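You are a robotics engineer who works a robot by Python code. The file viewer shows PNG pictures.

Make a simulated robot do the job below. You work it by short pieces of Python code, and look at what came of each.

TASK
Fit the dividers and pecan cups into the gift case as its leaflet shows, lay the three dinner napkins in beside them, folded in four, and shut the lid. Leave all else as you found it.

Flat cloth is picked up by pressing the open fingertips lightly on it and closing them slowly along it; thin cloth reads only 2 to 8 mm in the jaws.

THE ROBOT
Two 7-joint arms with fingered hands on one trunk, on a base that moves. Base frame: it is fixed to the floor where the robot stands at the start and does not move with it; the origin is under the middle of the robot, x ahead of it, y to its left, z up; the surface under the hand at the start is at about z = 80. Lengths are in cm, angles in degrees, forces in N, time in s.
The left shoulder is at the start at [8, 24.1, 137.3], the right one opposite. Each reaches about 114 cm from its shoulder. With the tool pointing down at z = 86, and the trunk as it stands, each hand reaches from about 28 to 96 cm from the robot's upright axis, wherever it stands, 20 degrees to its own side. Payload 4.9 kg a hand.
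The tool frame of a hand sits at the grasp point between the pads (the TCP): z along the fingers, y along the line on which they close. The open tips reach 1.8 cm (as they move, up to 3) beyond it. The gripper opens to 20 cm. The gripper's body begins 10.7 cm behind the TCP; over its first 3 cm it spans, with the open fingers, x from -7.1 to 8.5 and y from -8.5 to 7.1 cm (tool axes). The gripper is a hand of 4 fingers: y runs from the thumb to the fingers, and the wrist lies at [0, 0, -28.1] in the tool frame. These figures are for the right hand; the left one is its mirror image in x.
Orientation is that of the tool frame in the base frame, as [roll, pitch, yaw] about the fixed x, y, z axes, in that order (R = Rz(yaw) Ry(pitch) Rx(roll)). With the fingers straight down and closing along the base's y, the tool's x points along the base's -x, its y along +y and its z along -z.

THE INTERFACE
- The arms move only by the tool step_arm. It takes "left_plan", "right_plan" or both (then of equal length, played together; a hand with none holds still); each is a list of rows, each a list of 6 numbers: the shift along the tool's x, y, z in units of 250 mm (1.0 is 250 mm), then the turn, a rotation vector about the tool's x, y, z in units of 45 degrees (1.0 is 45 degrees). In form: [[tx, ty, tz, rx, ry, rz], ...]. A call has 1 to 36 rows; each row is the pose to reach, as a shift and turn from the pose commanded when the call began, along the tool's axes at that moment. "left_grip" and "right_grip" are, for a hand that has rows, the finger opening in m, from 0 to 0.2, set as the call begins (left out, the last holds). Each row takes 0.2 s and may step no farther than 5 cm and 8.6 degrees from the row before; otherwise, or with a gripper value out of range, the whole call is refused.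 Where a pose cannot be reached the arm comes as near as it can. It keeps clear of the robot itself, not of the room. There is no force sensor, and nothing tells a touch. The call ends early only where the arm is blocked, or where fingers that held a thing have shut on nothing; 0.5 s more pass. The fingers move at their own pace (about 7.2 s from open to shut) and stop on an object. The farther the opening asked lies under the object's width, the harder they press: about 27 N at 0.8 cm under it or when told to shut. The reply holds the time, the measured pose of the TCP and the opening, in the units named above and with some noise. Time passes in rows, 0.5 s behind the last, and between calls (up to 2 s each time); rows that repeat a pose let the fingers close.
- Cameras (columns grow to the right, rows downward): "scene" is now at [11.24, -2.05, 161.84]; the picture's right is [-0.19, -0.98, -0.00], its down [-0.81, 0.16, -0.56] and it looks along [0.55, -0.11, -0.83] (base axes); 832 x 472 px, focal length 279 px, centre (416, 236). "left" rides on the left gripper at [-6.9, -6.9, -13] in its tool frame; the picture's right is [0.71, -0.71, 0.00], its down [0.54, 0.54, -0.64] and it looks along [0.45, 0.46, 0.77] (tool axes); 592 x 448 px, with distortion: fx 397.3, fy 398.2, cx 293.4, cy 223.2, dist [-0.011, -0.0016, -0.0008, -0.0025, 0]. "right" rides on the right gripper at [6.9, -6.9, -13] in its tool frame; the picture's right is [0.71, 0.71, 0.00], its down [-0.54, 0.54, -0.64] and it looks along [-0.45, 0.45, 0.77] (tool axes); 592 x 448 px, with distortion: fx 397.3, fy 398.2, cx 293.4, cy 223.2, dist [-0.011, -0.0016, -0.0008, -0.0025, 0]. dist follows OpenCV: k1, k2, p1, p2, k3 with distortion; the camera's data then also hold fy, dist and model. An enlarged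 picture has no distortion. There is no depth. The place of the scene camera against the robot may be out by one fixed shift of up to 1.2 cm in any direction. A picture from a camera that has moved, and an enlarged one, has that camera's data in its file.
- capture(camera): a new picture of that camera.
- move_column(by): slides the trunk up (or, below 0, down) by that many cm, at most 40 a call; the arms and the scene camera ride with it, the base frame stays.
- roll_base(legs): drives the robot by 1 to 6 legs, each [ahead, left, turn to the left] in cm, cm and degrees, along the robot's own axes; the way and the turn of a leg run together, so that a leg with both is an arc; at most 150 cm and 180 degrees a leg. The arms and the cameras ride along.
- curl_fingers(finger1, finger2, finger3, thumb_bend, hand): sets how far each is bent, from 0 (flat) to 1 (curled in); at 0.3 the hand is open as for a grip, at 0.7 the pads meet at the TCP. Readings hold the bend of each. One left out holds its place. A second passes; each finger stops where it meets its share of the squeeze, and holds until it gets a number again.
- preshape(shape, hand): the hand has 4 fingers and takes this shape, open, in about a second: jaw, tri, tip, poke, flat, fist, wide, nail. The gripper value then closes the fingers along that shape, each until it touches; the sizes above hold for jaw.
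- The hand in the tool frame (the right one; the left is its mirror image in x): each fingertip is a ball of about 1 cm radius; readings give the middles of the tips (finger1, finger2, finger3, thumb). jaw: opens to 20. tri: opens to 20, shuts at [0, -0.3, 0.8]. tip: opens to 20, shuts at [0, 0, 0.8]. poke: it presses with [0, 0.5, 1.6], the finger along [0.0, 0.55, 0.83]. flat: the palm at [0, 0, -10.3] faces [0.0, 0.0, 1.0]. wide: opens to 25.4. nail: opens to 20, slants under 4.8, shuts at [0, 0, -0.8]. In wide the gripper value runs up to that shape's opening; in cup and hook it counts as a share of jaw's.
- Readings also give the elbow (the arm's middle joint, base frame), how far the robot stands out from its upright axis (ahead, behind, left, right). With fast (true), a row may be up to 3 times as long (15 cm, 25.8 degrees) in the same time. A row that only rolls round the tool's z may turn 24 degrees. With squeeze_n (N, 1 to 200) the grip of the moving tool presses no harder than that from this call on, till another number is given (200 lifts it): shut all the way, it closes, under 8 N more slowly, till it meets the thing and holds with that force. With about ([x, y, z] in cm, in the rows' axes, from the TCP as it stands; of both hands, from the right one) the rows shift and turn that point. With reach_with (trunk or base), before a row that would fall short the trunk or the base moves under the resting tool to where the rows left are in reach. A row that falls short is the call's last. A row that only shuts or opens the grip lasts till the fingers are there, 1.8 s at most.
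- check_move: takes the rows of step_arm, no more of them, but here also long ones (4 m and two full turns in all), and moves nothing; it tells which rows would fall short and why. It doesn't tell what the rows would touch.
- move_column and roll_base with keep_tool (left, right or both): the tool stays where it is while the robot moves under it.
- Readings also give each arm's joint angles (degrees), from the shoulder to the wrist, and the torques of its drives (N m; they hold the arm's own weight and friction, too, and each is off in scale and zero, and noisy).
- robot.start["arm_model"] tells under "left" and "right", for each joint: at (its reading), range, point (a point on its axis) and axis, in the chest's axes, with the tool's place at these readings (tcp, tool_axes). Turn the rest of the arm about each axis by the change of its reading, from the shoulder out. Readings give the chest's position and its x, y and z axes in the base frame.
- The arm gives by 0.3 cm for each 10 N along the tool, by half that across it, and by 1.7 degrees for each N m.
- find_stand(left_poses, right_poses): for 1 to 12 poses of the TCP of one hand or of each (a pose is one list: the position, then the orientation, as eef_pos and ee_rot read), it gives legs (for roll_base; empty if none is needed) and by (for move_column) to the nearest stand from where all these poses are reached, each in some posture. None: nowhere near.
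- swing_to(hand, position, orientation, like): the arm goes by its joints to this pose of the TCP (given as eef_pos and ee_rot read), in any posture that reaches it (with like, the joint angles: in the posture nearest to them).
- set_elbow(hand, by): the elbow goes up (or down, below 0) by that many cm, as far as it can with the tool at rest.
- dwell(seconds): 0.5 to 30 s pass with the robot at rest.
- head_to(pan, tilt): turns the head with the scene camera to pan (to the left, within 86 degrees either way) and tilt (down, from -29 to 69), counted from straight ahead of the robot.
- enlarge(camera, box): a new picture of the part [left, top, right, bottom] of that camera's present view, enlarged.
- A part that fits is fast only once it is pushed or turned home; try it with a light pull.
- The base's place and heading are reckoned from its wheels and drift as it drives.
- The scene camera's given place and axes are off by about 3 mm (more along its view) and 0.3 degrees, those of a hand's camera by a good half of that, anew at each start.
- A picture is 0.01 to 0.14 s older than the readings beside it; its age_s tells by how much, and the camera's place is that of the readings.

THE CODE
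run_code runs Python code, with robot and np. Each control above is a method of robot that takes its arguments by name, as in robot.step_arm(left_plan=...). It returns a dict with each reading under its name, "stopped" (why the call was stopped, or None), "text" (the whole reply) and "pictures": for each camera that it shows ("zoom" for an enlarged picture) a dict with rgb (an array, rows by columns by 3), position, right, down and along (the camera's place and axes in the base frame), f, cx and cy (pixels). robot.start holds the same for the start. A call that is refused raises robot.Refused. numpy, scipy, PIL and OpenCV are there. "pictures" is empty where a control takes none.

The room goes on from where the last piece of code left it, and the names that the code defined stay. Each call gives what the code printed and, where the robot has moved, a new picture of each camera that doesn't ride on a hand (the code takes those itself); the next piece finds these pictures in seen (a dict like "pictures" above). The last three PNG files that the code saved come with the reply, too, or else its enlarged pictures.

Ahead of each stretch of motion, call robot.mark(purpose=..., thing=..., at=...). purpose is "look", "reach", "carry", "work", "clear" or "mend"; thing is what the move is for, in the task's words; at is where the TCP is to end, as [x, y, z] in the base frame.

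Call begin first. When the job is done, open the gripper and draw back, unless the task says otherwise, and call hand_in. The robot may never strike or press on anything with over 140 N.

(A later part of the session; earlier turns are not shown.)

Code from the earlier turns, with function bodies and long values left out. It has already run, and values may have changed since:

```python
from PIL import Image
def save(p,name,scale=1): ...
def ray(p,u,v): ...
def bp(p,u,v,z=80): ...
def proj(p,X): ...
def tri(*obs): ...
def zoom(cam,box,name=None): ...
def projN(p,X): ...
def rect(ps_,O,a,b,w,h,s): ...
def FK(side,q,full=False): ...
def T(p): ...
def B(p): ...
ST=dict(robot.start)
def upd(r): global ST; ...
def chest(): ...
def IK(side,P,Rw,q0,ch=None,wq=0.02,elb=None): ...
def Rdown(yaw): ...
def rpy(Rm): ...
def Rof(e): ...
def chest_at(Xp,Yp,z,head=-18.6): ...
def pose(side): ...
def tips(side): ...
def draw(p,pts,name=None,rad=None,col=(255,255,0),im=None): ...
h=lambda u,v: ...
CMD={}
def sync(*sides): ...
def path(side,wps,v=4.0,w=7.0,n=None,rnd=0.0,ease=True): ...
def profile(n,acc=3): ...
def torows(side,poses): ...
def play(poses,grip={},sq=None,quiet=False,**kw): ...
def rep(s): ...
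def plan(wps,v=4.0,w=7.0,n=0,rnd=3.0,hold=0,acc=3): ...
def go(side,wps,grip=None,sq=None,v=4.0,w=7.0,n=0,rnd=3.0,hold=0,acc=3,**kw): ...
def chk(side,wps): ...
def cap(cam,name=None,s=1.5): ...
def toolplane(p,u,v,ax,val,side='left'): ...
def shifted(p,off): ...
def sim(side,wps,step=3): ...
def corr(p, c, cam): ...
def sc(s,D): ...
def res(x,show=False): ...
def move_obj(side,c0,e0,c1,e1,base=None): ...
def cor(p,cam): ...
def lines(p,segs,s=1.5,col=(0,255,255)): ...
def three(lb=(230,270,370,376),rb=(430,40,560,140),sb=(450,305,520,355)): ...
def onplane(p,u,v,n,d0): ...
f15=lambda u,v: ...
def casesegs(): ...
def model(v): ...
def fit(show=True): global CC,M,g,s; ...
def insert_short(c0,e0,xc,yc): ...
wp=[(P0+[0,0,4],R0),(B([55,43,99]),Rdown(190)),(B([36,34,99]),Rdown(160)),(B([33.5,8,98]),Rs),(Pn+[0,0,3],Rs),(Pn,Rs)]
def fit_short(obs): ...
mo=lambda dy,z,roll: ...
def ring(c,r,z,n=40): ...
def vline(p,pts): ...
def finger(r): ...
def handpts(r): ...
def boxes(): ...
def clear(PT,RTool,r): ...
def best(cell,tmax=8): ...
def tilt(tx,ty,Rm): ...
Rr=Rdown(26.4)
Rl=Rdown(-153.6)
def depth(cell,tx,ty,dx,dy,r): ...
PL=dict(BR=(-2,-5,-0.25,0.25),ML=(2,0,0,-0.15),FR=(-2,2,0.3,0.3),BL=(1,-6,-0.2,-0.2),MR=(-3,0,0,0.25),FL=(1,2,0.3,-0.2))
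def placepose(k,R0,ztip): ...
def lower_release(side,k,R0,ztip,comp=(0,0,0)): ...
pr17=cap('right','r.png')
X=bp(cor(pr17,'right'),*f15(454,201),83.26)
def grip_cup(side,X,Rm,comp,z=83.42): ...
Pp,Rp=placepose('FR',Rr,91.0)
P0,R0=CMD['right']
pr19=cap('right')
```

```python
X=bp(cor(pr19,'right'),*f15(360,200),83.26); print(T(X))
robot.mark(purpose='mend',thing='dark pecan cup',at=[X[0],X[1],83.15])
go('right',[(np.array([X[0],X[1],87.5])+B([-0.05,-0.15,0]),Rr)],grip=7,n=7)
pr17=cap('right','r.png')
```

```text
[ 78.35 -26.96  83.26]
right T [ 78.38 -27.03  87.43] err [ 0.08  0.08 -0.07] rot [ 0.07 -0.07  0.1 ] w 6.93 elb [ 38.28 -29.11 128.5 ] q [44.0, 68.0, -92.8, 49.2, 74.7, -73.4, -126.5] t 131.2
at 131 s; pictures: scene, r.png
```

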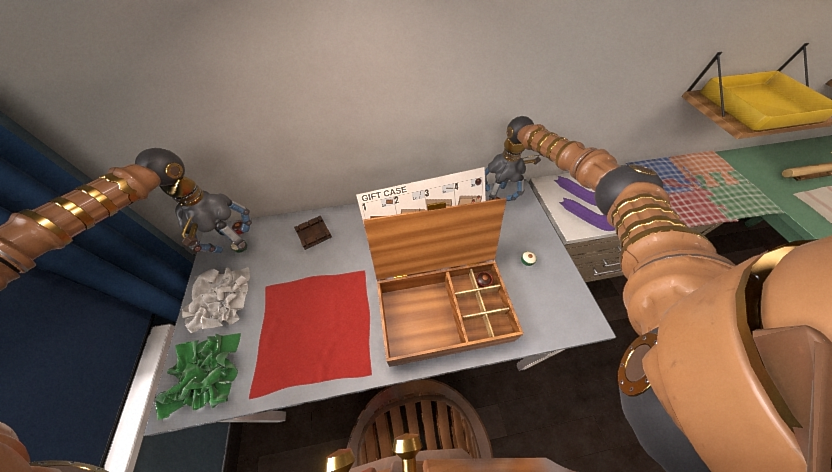

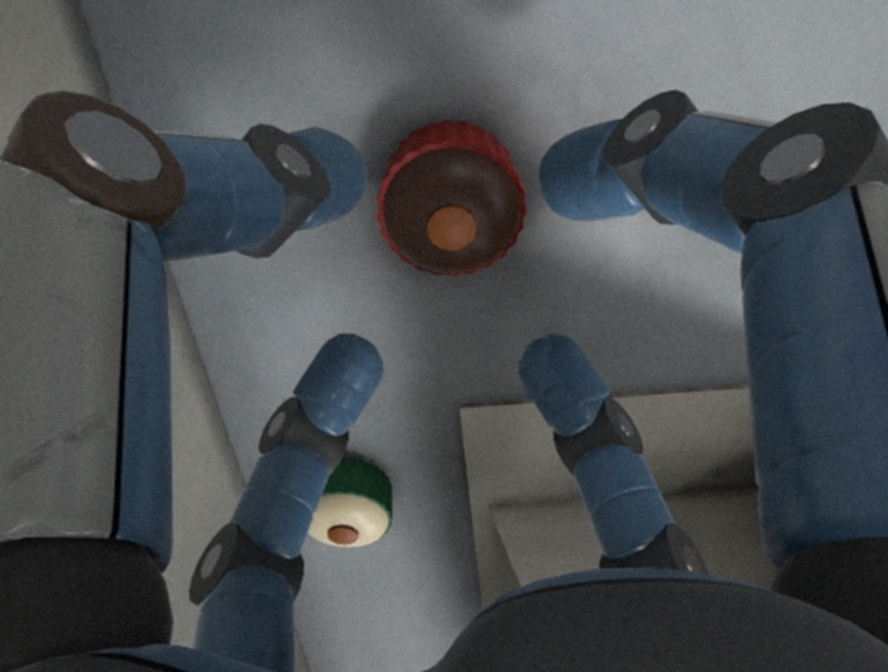

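```python
X=bp(cor(pr17,'right'),*f15(451,228),83.26); print(T(X))
def grip_cup(side,X,Rm,comp,z=83.05):
    Pg=np.array([X[0],X[1],z-0.8])-Rm@[0,0,0.8]+B(comp)
    go(side,[(Pg+[0,0,2.5],Rm),(Pg,Rm)],v=2.0,rnd=0.5,acc=2)
    go(side,[(Pg,None)],grip=0,sq=8,n=3); print(ST[side+'_fingertips'])
    assert 4.5<ST[side+'_gripper_width']<5.5
grip_cup('right',X,Rr,(-0.05,-0.16,0))
Pp,Rp=placepose('FR',Rr,91.0)
robot.mark(purpose='carry',thing='dark pecan cup',at=list(placepose('FR',Rr,88)[0]))
P0,R0=CMD['right']
go('right',[(P0+B([0,-1,7]),Rr),(B([50,-30,95]),Rr),(B([34,-22,96]),Rp),(Pp+[0,0,3],Rp),(Pp,Rp)],v=3.4,rnd=1.5,acc=4)
pr19=cap('right'); Image.fromarray(lines(cor(pr19,'right'),casesegs())).save('r.png')
```

```text
[ 78.31 -26.86  83.26]
right T [ 78.39 -27.05  82.96] err [ 0.13 -0.03 -0.09] rot [ 0.   -0.14  0.1 ] w 6.93 elb [ 39.04 -26.32 126.4 ] q [40.4, 64.9, -91.7, 41.3, 74.0, -69.9, -130.3] t 132.7
right T [ 78.37 -26.99  82.95] err [ 0.11  0.03 -0.1 ] rot [ 0.   -0.14  0.1 ] w 4.62 elb [ 39.07 -26.42 126.4 ] q [40.5, 64.9, -91.8, 41.6, 73.9, -70.0, -130.1] t 134.4
[[3.34, 0.09, 0.86], [0.01, 3.41, 0.81], [-3.2, -0.01, 0.67], [0.04, -3.07, 0.8]]
right T [29.35 -9.76 91.72] err [ 0.07  0.01 -0.08] rot [ 0.09  0.05 -0.04] w 4.59 elb [  8.06 -43.71 125.2 ] q [91.3, 66.5, -131.1, 142.1, 44.6, -89.4, -73.2] t 140.4
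at 140 s; pictures: scene, r.png
```

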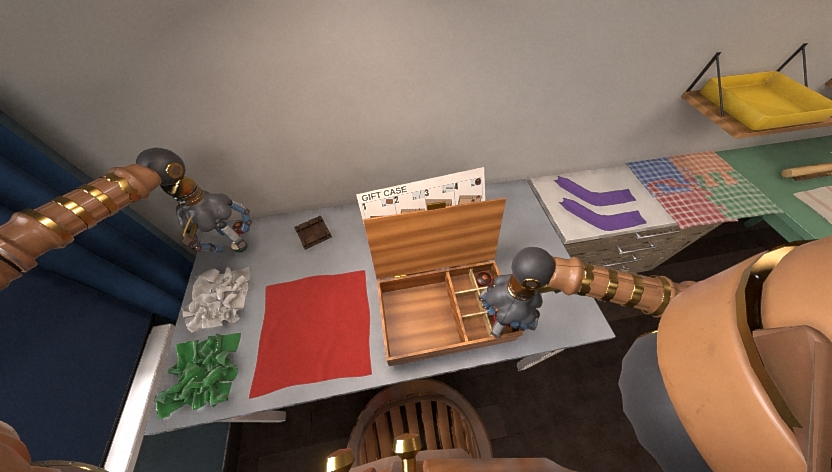

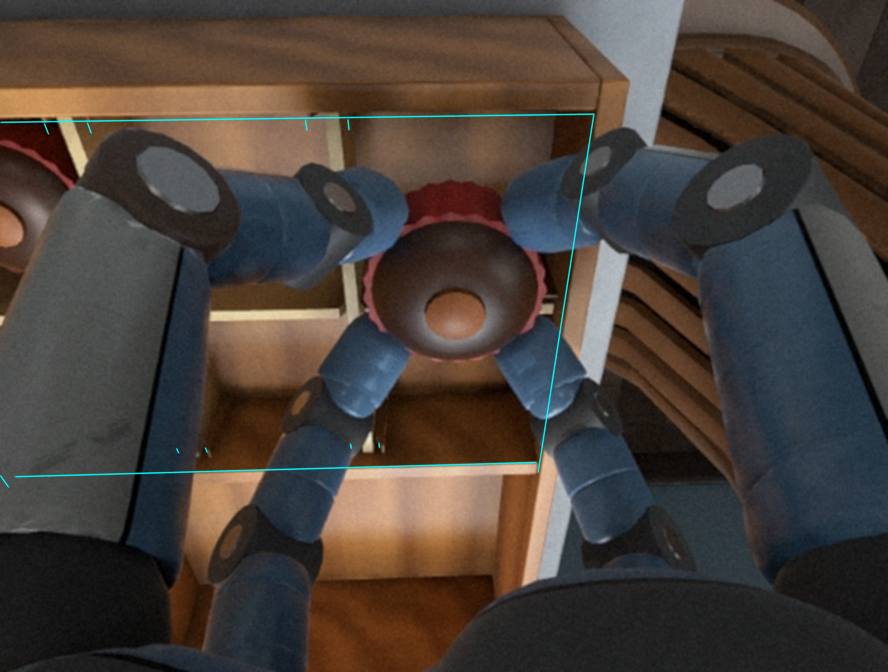

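```python
Pp,Rp=lower_release('right','FR',Rr,87.95,(-0.15,0.0,0))
pr19=cap('right','r.png')
pl19=cap('left','l.png')
```

```text
right T [29.3  -9.76 88.85] err [0.18 0.   0.1 ] rot [ 0.16  0.26 -0.05] w 4.59 elb [  8.03 -43.3  124.4 ] q [91.2, 65.6, -134.0, 138.9, 42.2, -86.5, -73.9] t 141.8
right T [29.24 -9.84 88.88] err [ 0.11 -0.07 -0.07] rot [ 0.16  0.26 -0.15] w 5.04 elb [  7.94 -43.33 124.5 ] q [91.3, 65.8, -134.1, 139.0, 42.1, -86.5, -73.8] t 142.6
at 143 s; pictures: scene, r.png, l.png
```

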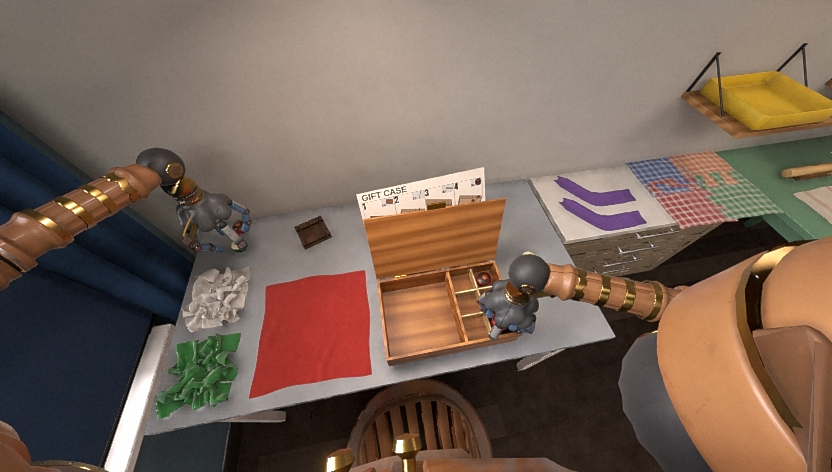

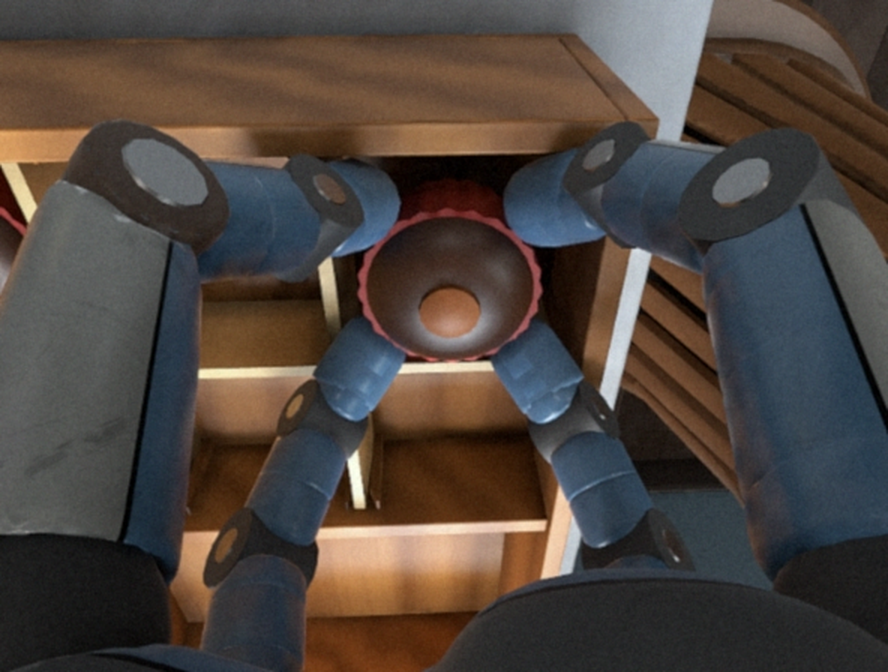

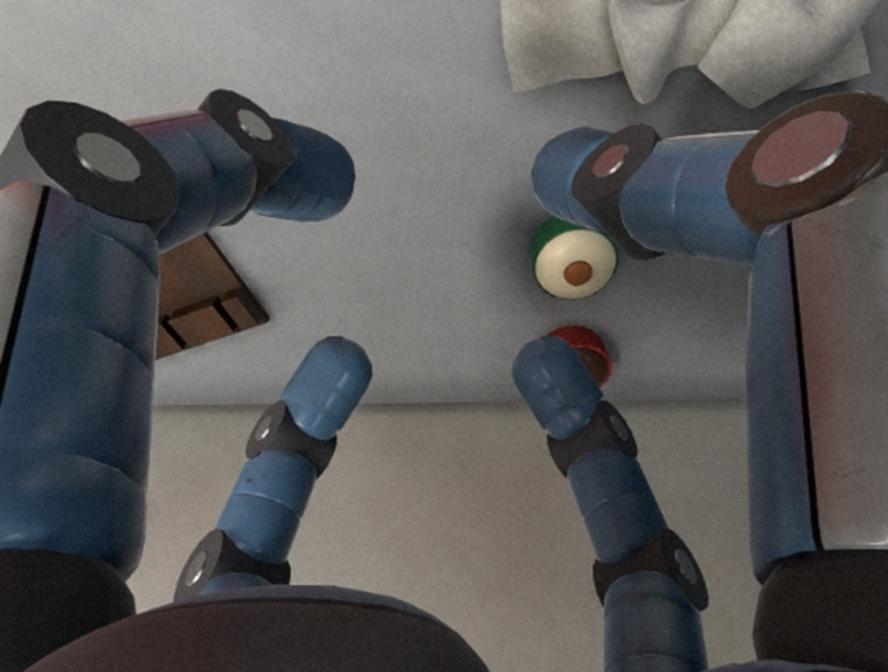

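```python
go('right',[(Pp+[0,0,0.45],Rp)],grip=5.9,n=2,acc=1)
pr19=cap('right','r.png')
```

```text
right T [29.22 -9.81 89.24] err [ 0.09 -0.05  0.04] rot [ 0.02  0.26 -0.15] w 6.15 elb [  7.71 -43.3  124.3 ] q [91.6, 65.5, -133.6, 139.5, 42.3, -87.4, -73.9] t 143.5
at 143 s; pictures: scene, r.png
```

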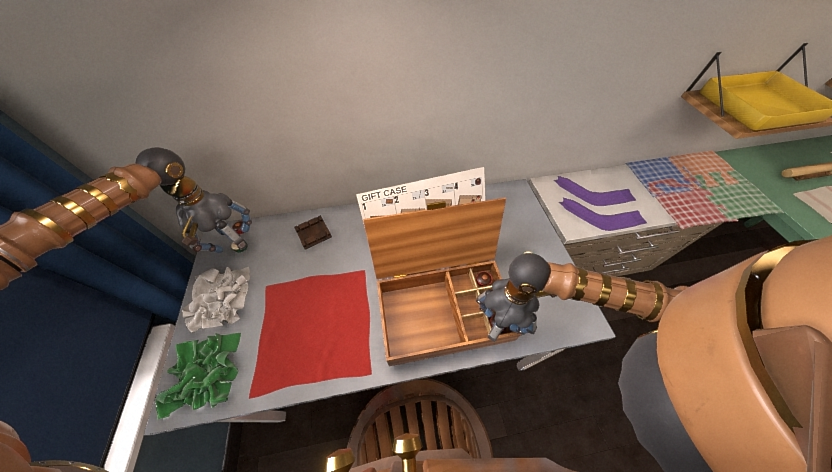

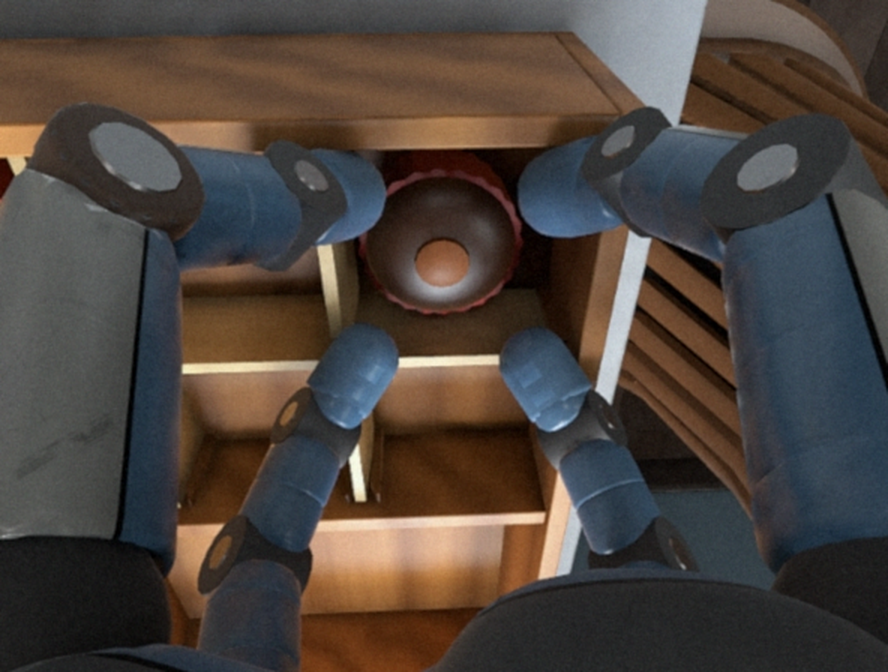

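```python
W3=bp(cor(pl19,'left'),*f15(578,273),83.26); print(T(W3))
robot.mark(purpose='clear',thing='dark pecan cup',at=list(B([47,-34,104])))
Rl10=tilt(0,-10,Rl)
go('right',[(Pp+[0,0,3],Rp)],v=1.5,acc=1,quiet=True)
robot.mark(purpose='reach',thing='dark pecan cup',at=list(B([84,74.8,82.8])))
pp=plan({'right':[(Pp+B([2,-3,8]),Rp),(B([47,-34,104]),Rr)],'left':[(B([76,72,102]),Rl10)]})
r=play(pp,{'right':7.0,'left':6.6})
r=upd(robot.move_column(by=-10)); sync()
chk('left',[(B([82.8,74.7,89]),Rl10),(B([84,74.8,82.8]),Rl10)])
go('left',[(B([82.8,74.7,89]),Rl10)],v=2.5)
pl20=cap('left','l.png'); z=zoom('scene',(150,130,330,300),'z1.png')
```

```text
[75.62 73.97 83.26]
STOPPED stopped in row 2 (right hand): the held thing left the tool; the commanded pose is now the measured one
right T [ 47.03 -34.1  104.  ] err [ 0.03 -0.1   0.  ] rot [-0.14  0.   -0.2 ] w 6.9 elb [  7.79 -47.92 137.7 ] q [92.8, 81.2, -101.3, 115.9, 76.8, -83.7, -109.4] t 147.9
left T [ 76.09  71.88 101.89] err [ 0.09 -0.12 -0.11] rot [ 0.25  0.46 -0.48] w 6.42 elb [ 30.79  80.   136.5 ] q [58.3, 79.2, -95.9, 75.0, 77.8, -72.3, -27.6] t 147.9
every row is in reach
left fingertips at the last pose, as now bent (base frame): [[99.9, 42.2, 81.4], [105.5, 40.2, 82.5], [107.5, 46.0, 82.4], [101.8, 47.9, 81.3]]
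left T [82.83 74.72 88.95] err [ 0.03  0.02 -0.05] rot [ 0.04  0.11 -0.13] w 6.42 elb [ 36.88  74.14 125.  ] q [47.4, 76.9, -93.0, 51.8, 80.6, -69.5, -40.0] t 151.4
at 151 s; pictures: scene, l.png, z1.png
```

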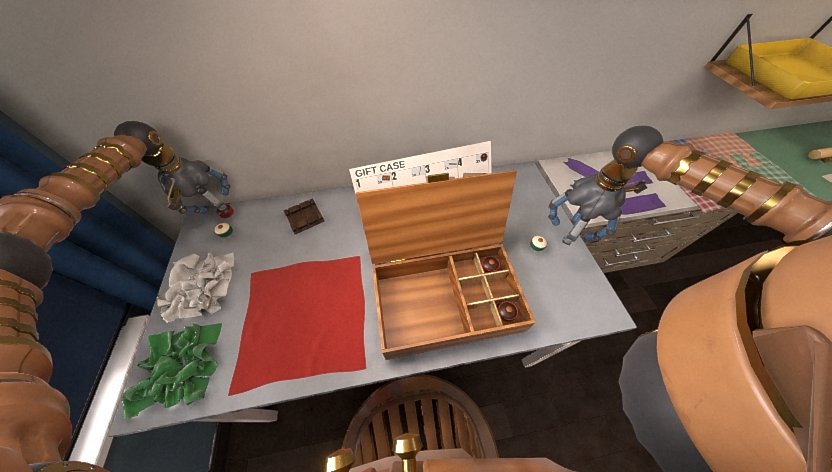

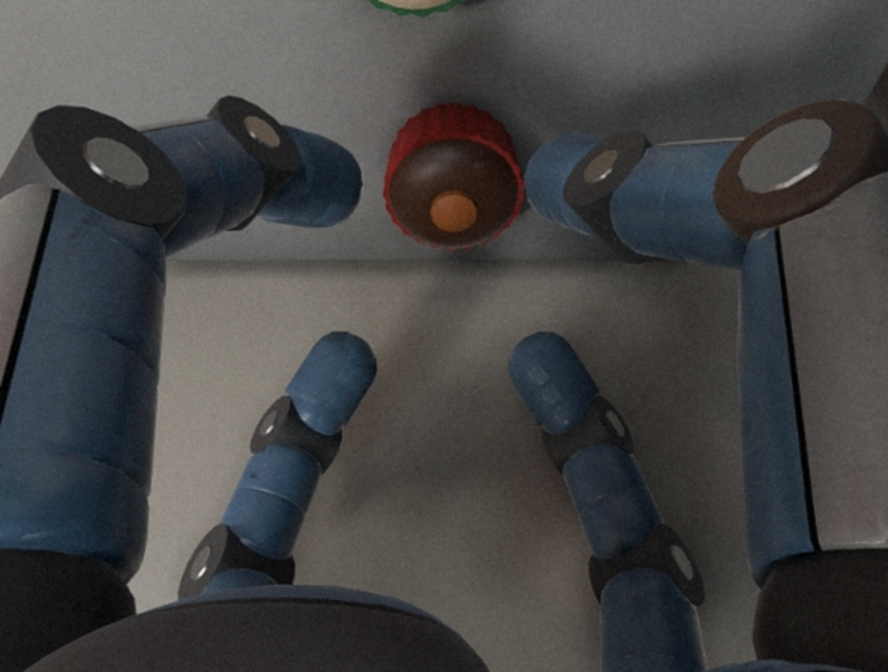

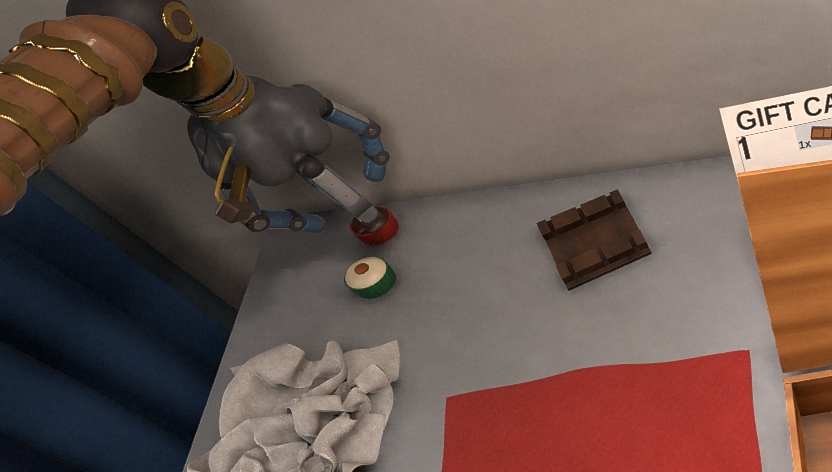

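```python
X=bp(cor(pl20,'left'),*f15(453,212),83.26); print(T(X))
grip_cup('left',X,Rl10,(-0.05,0.03,0),z=82.85)
PL['ML']=(2,-5,0,-0.15)
Pp,Rp=placepose('ML',Rl,91.0)
robot.mark(purpose='carry',thing='dark pecan cup',at=list(placepose('ML',Rl,87.7)[0]))
P0,R0=CMD['left']
wp=[(P0+B([-1.2,0,8]),Rl10),(B([60,58,97]),Rp),(B([38,36,98]),Rp),(B([36.5,6,96]),Rp),(Pp+[0,0,3],Rp),(Pp,Rp)]
sim('left',wp,6)
```

```text
[84.31 75.12 83.26]
left T [84.19 75.18 82.71] err [ 0.07  0.03 -0.13] rot [ 0.18  0.11 -0.01] w 6.42 elb [ 39.3   69.78 122.  ] q [40.9, 72.9, -92.7, 38.2, 81.5, -64.8, -47.1] t 153.0
left T [84.19 75.18 82.71] err [ 0.07  0.03 -0.13] rot [ 0.18  0.11 -0.01] w 4.35 elb [ 39.3   69.78 122.  ] q [41.0, 72.9, -92.7, 38.3, 81.5, -64.8, -47.0] t 154.5
[[-3.29, -0.06, 0.81], [0.07, 3.36, 0.82], [3.07, -0.07, 0.84], [-0.01, -2.99, 0.8]]
Traceback (most recent call last):
  File "code71", line 3, in <module>
    grip_cup('left',X,Rl10,(-0.05,0.03,0),z=82.85)
    ~~~~~~~~^^^^^^^^^^^^^^^^^^^^^^^^^^^^^^^^^^^^^^
  File "code67", line 7, in grip_cup
    assert 4.5<ST[side+'_gripper_width']<5.5
           ^^^^^^^^^^^^^^^^^^^^^^^^^^^^^^^^^
AssertionError
at 155 s; pictures: scene
```

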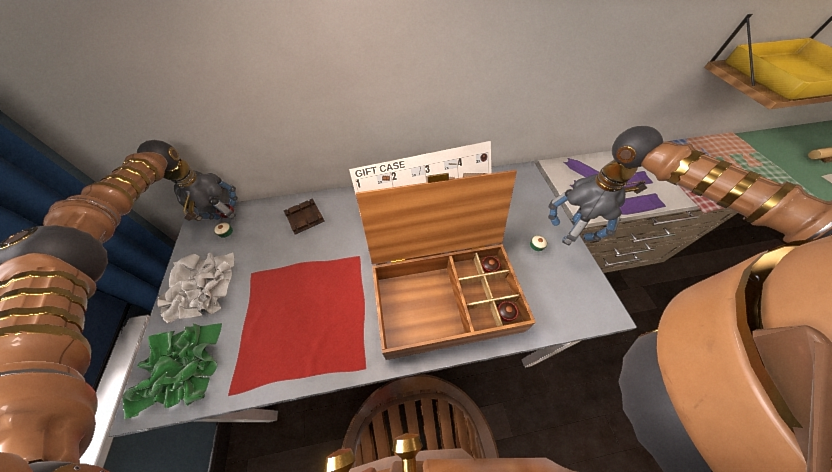

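```python
pl21=cap('left','l.png'); print(T(tips('left')[0]),T(tips('left')[1]),T(tips('left')[2]),T(tips('left')[3]))
print(T(bp(cor(pl21,'left'),*f15(447,320),83.26)))
```

```text
[81.99 72.9  81.5 ] [86.72 72.85 82.31] [86.42 77.4  82.25] [82.24 77.29 81.56]
[84.31 75.32 83.26]
at 155 s; pictures: l.png
```

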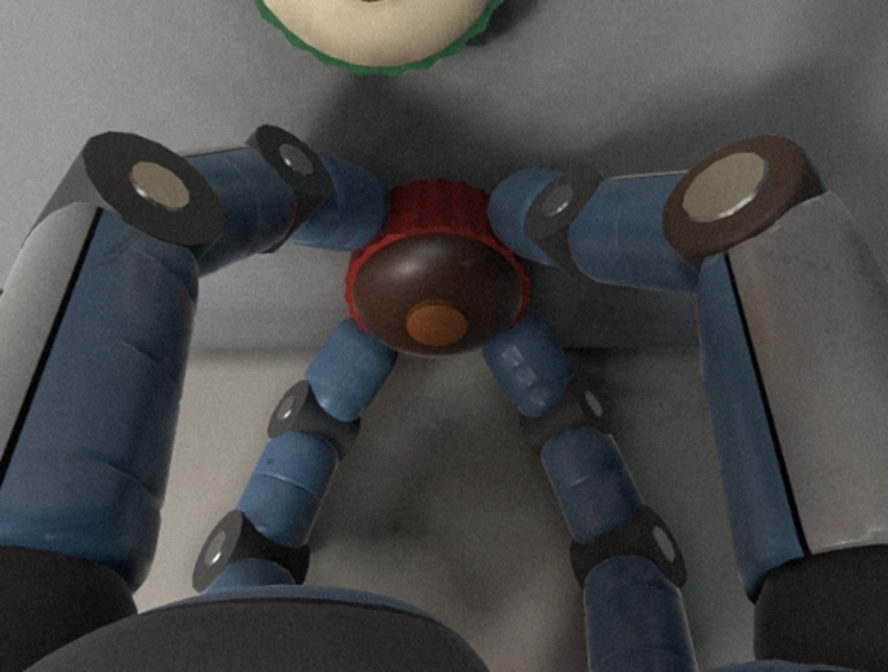

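```python
PL['ML']=(2,-5,0,-0.15)
Pp,Rp=placepose('ML',Rl,91.0)
robot.mark(purpose='carry',thing='dark pecan cup',at=list(placepose('ML',Rl,87.7)[0]))
P0,R0=CMD['left']
wp=[(P0+B([-1.2,0,8]),Rl10),(B([60,58,97]),Rp),(B([38,36,97]),Rp),(B([36.5,6,95.5]),Rp),(Pp+[0,0,3],Rp),(Pp,Rp)]
sim('left',wp,6)
go('left',wp,v=3.8,rnd=1.5,acc=4)
pl22=cap('left'); Image.fromarray(lines(cor(pl22,'left'),casesegs())).save('l.png')
```

```text
0 [84.02 75.15 83.48] [ 41.  73. -93.  39.  81. -65. -46.] 0.0 elb [ 39.46  70.24 122.17]
6 [72.32 67.22 93.69] [ 60.  81. -97.  85.  77. -76. -18.] 0.0 elb [ 30.11  81.14 127.47]
12 [54.44 52.44 97.  ] [  66.   82. -100.  122.   73.  -85.   13.] 0.0 elb [ 26.23  83.77 128.55]
18 [38.66 35.35 96.93] [  50.   76. -103.  144.   66.  -96.   49.] 0.0 elb [ 35.16  75.83 123.55]
24 [36.81 12.11 95.8 ] [  13.   70.  -96.  126.   67. -101.   67.] 0.0 elb [ 46.53  50.59 119.72]
30 [36.41 -2.54 91.8 ] [ -7.  69. -93. 106.  65. -97.  66.] 0.0 elb [ 45.69  36.26 118.85]
left T [36.71 -2.67 91.62] err [ 0.3  -0.13 -0.18] rot [ 0.06 -0.16 -0.09] w 4.35 elb [ 46.38  36.18 120.9 ] q [-6.3, 71.5, -95.3, 106.7, 66.6, -94.2, 68.0] t 162.1
at 162 s; pictures: scene, l.png
```

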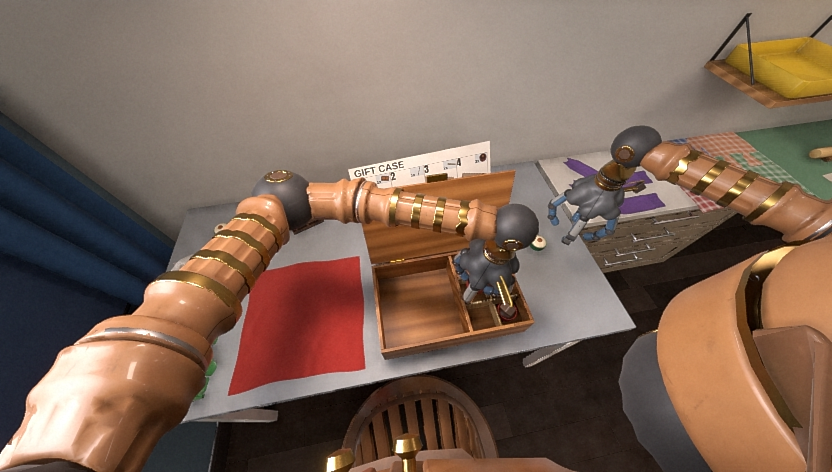

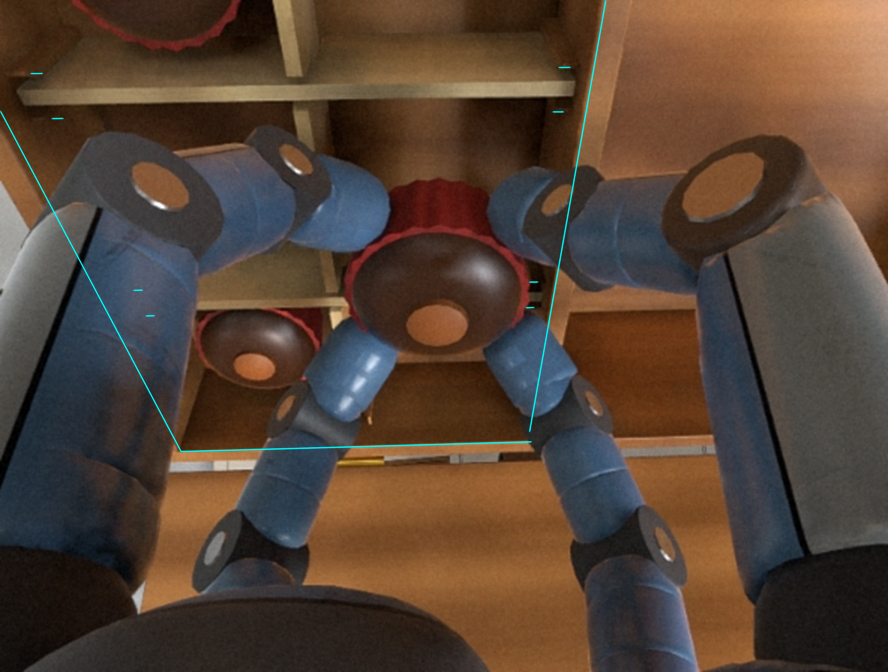

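```python
def lower_release(side,k,R0,ztip,comp=(0,0,0)):
    Pp,Rp=placepose(k,R0,ztip); Pp=Pp+B(comp)
    go(side,[(Pp+[0,0,1.5],Rp),(Pp,Rp)],v=1.0,rnd=0.3,acc=2)
    robot.mark(purpose='clear',thing='pecan cup',at=list(Pp+[0,0,7]))
    go(side,[(Pp+[0,0,0.4],Rp)],grip=5.7,n=3,acc=1)
    return Pp,Rp
Pp,Rp=lower_release('left','ML',Rl,87.6,(-0.2,0.1,0.12))
pl22=cap('left','l.png')
```

```text
left T [36.48 -2.55 88.5 ] err [ 0.27 -0.11 -0.02] rot [-0.01 -0.09 -0.09] w 4.32 elb [ 45.91  36.34 119.5 ] q [-6.3, 69.8, -97.8, 105.3, 64.4, -91.9, 67.6] t 163.7
left T [36.45 -2.63 88.76] err [ 0.24 -0.19 -0.16] rot [-0.01 -0.09 -0.09] w 5.46 elb [ 45.94  36.25 119.5 ] q [-6.3, 69.9, -97.5, 105.5, 64.5, -92.2, 67.7] t 164.7
at 165 s; pictures: scene, l.png
```

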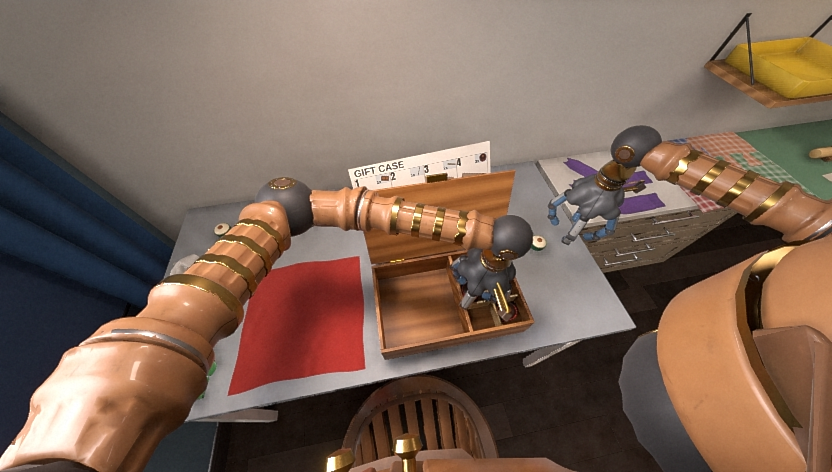

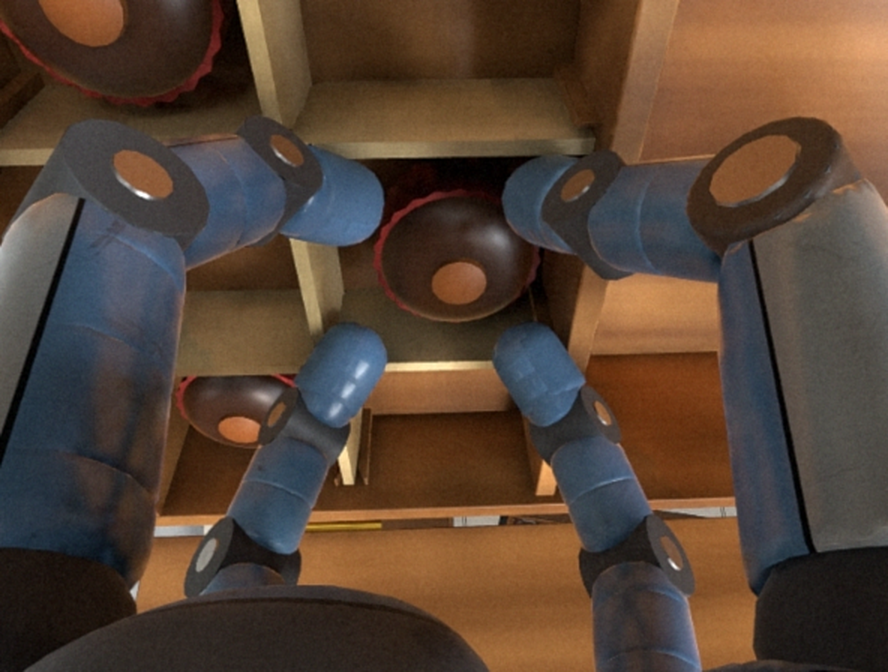

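```python
go('left',[(Pp+[0,0,3],Rp)],v=1.5,acc=1,quiet=True)
robot.mark(purpose='reach',thing='white pecan cups',at=list(B([75.6,74,83.1])))
pp=plan({'left':[(Pp+B([0,4,8]),Rp),(B([38,36,97]),Rl),(B([68,66,96]),Rl),(B([75.6,74,92]),Rl),(B([75.6,74,88.5]),Rl)],
         'right':[(B([50.7,-30.1,91]),Rr),(B([50.7,-30.1,88.5]),Rr)]},rnd=1.5)
r=play(pp,{'left':6.8})
pl23=cap('left'); pr23=cap('right'); Image.fromarray(np.hstack([pl23['rgb'],pr23['rgb']])).resize((1776,672),Image.LANCZOS).save('lr.png')
s23=zoom('scene',(430,235,560,345),'z1.png')
```

```text
left T [75.66 74.05 88.46] err [ 0.06  0.05 -0.04] rot [ 0.14 -0.28  0.4 ] w 6.78 elb [ 34.66  76.66 126.2 ] q [51.7, 78.9, -98.1, 60.5, 83.9, -77.0, -35.0] t 172.1
right T [ 50.7  -30.07  88.45] err [-0.    0.03 -0.05] rot [-0.07  0.07  0.3 ] w 6.9 elb [ 12.91 -46.51 124.1 ] q [86.0, 76.7, -104.8, 111.6, 71.8, -81.5, -105.9] t 172.1
at 172 s; pictures: scene, lr.png, z1.png
```

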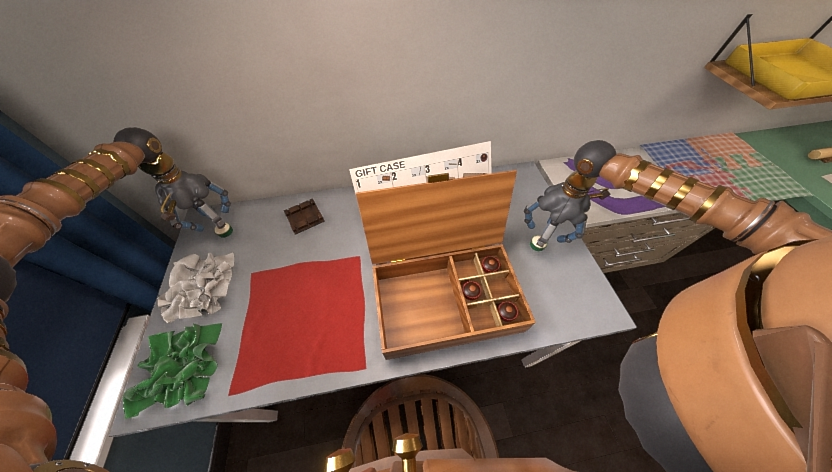

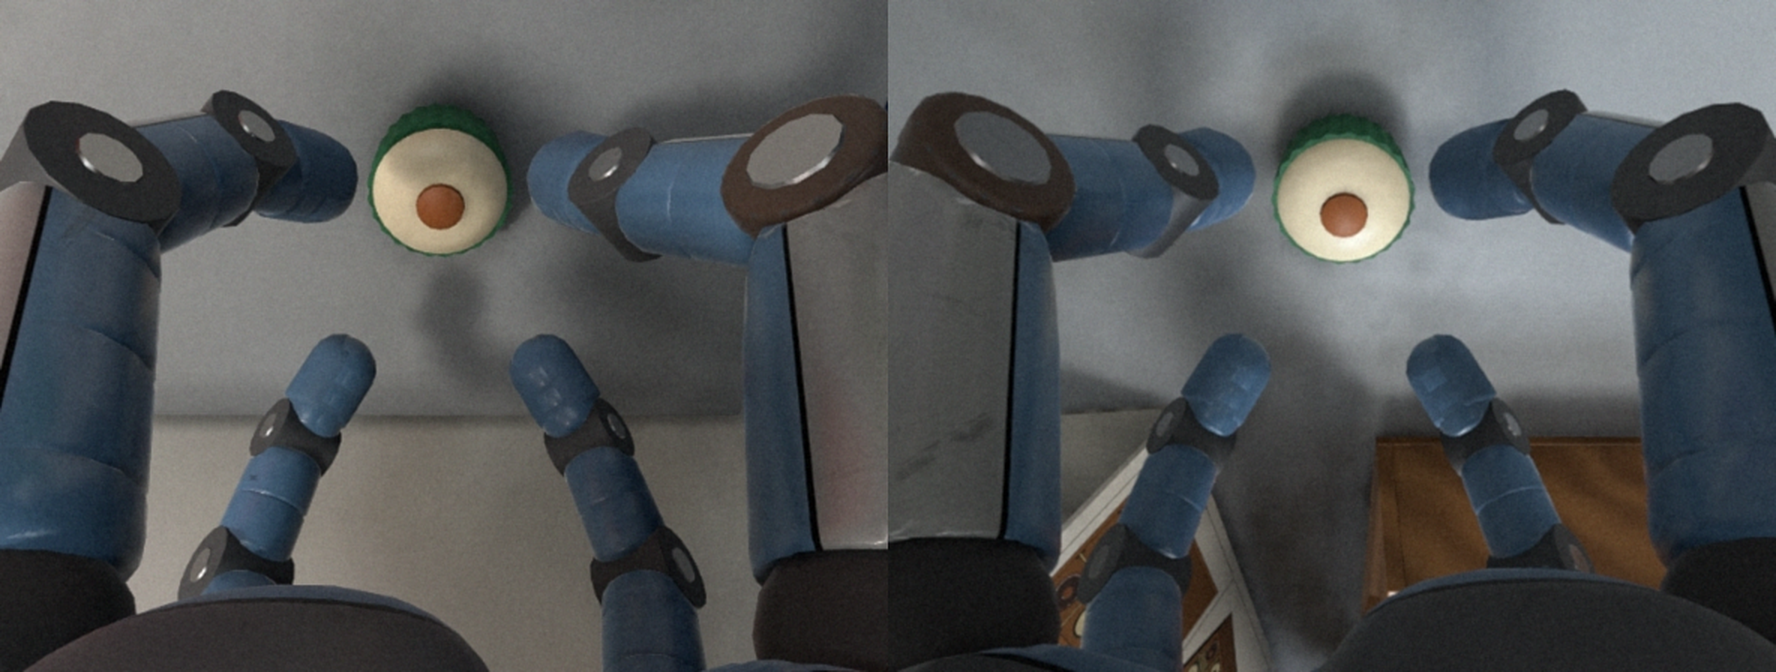

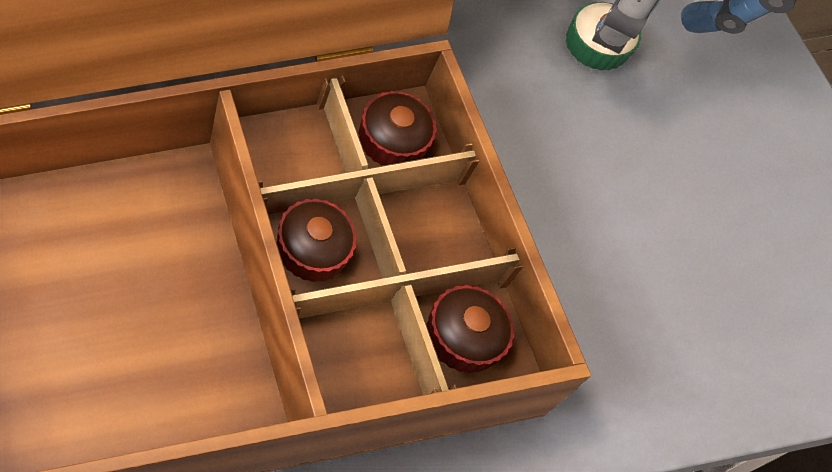

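```python
XL=bp(cor(pl23,'left'),*f15(440,207),83.26); XR=bp(cor(pr23,'right'),*f15(1344-888,215),83.26); print(T(XL),T(XR))
PgL=np.array([XL[0],XL[1],83.15])+B([-0.05,-0.03,0]); PgR=np.array([XR[0],XR[1],83.1])+B([0,-0.05,0])
play(plan({'left':[(PgL+[0,0,2.5],Rl),(PgL,Rl)],'right':[(PgR+[0,0,2.5],Rr),(PgR,Rr)]},v=2,rnd=0.5,acc=2))
play(plan({'left':[(PgL,Rl)],'right':[(PgR,Rr)]},n=3),{'left':0,'right':0},sq=8)
print(ST['left_fingertips'],ST['right_fingertips'])
assert 4.3<ST['left_gripper_width']<5.3 and 4.3<ST['right_gripper_width']<5.3
Pp,Rp=placepose('MR',Rr,91.0)
robot.mark(purpose='carry',thing='white pecan cup',at=list(placepose('MR',Rr,87.9)[0]))
play(plan({'left':[(PgL+[0,0,8],Rl),(B([58,56,96]),Rl),(B([40,38,96]),Rl)],'right':[(PgR+[0,0,9],Rr),(B([40,-23,95]),Rp),(Pp+[0,0,2.5],Rp),(Pp,Rp)]},v=3.4,rnd=1.5,acc=4))
pr19=cap('right'); Image.fromarray(lines(cor(pr19,'right'),casesegs())).save('r.png')
```

```text
[75.63 73.99 83.26] [ 50.44 -29.84  83.26]
left T [75.6  73.96 83.07] err [ 0.02 -0.   -0.08] rot [ 0.   -0.14  0.3 ] w 6.78 elb [ 35.23  74.95 123.  ] q [49.7, 74.6, -98.3, 55.6, 81.6, -74.3, -37.3] t 173.5
right T [ 50.35 -29.84  83.  ] err [-0.09  0.05 -0.1 ] rot [-0.07  0.07  0.3 ] w 6.9 elb [ 12.81 -45.59 121.1 ] q [85.9, 73.0, -108.8, 108.6, 67.4, -78.4, -106.8] t 173.5
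left T [75.6  73.98 83.06] err [ 0.02  0.02 -0.09] rot [ 0.   -0.14  0.3 ] w 4.62 elb [ 35.2   75.05 123.  ] q [49.8, 74.6, -98.3, 55.6, 81.6, -74.3, -37.3] t 175.3
right T [ 50.34 -29.85  83.01] err [-0.1   0.03 -0.09] rot [-0.07  0.07  0.3 ] w 4.35 elb [ 12.81 -45.59 121.1 ] q [85.9, 73.0, -108.8, 108.6, 67.3, -78.4, -106.7] t 175.3
[[-3.2, 0.01, 0.75], [0.0, 3.21, 0.84], [3.16, -0.06, 0.88], [0.05, -3.21, 0.8]] [[3.06, 0.0, 0.83], [-0.03, 3.22, 0.77], [-3.28, -0.05, 0.77], [-0.01, -2.95, 0.79]]
left T [40.09 37.92 95.86] err [ 0.09 -0.08 -0.14] rot [-0.07 -0.07  0.3 ] w 4.62 elb [ 31.97  78.71 125.5 ] q [56.0, 78.5, -104.3, 140.1, 71.5, -89.8, 40.1] t 180.7
right T [36.32 -9.88 91.84] err [-0.16 -0.08  0.04] rot [0.45 0.   0.23] w 4.32 elb [ 16.1  -45.02 121.4 ] q [81.2, 73.9, -112.2, 144.1, 61.6, -92.9, -68.7] t 180.7
at 181 s; pictures: scene, r.png
```

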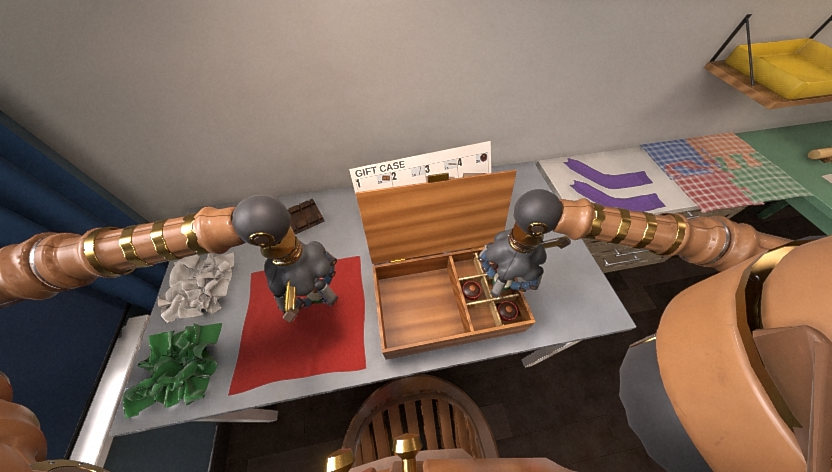

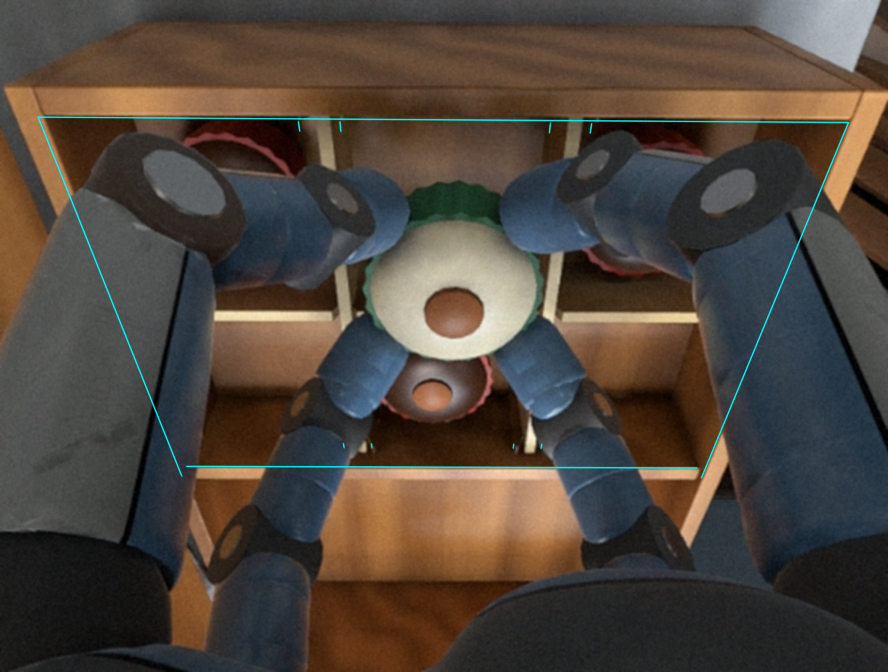

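```python
Pp,Rp=lower_release('right','MR',Rr,87.85,(0.05,0.05,0))
pr19=cap('right','r.png')
r=upd(robot.move_column(by=10)); sync(); print(r['stopped'])
Pp,Rp=placepose('FL',Rl,91.0)
robot.mark(purpose='carry',thing='white pecan cup',at=list(placepose('FL',Rl,88)[0]))
Rr10=tilt(0,-10,Rr)
play(plan({'left':[(B([33,20,99]),Rp),(B([30,4,96]),Rp),(Pp+[0,0,2.5],Rp),(Pp,Rp)],'right':[(B([41,-30,99]),Rr),(B([76,-30,95]),Rr10),(B([82,-24,91]),Rr10)]},v=3.6,rnd=1.5,acc=4),{'right':6.5})
pl22=cap('left'); Image.fromarray(lines(cor(pl22,'left'),casesegs())).save('l.png'); pr24=cap('right','r2.png')
```

```text
right T [36.44 -9.83 88.75] err [-0.09 -0.08  0.1 ] rot [0.45 0.   0.23] w 4.29 elb [ 15.88 -44.67 120.1 ] q [81.3, 72.4, -116.3, 141.7, 57.5, -90.8, -69.6] t 182.2
right T [36.4  -9.85 88.98] err [-0.13 -0.1  -0.07] rot [0.1  0.07 0.03] w 5.85 elb [ 16.16 -44.57 120.2 ] q [81.0, 72.5, -116.0, 141.9, 57.7, -91.4, -69.0] t 184.1
None
left T [29.17 -2.6  91.77] err [-0.1  -0.02 -0.03] rot [-0.08 -0.09 -0.09] w 4.56 elb [ 42.21  36.68 121.9 ] q [-6.3, 59.1, -98.5, 104.8, 59.9, -90.6, 67.6] t 191.6
right T [ 82.01 -23.87  91.17] err [0.01 0.13 0.17] rot [0.04 0.11 0.27] w 6.51 elb [ 37.5  -31.48 130.9 ] q [47.0, 71.8, -97.3, 60.6, 74.0, -65.3, -117.0] t 191.6
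at 192 s; pictures: scene, r.png, l.png, r2.png
```

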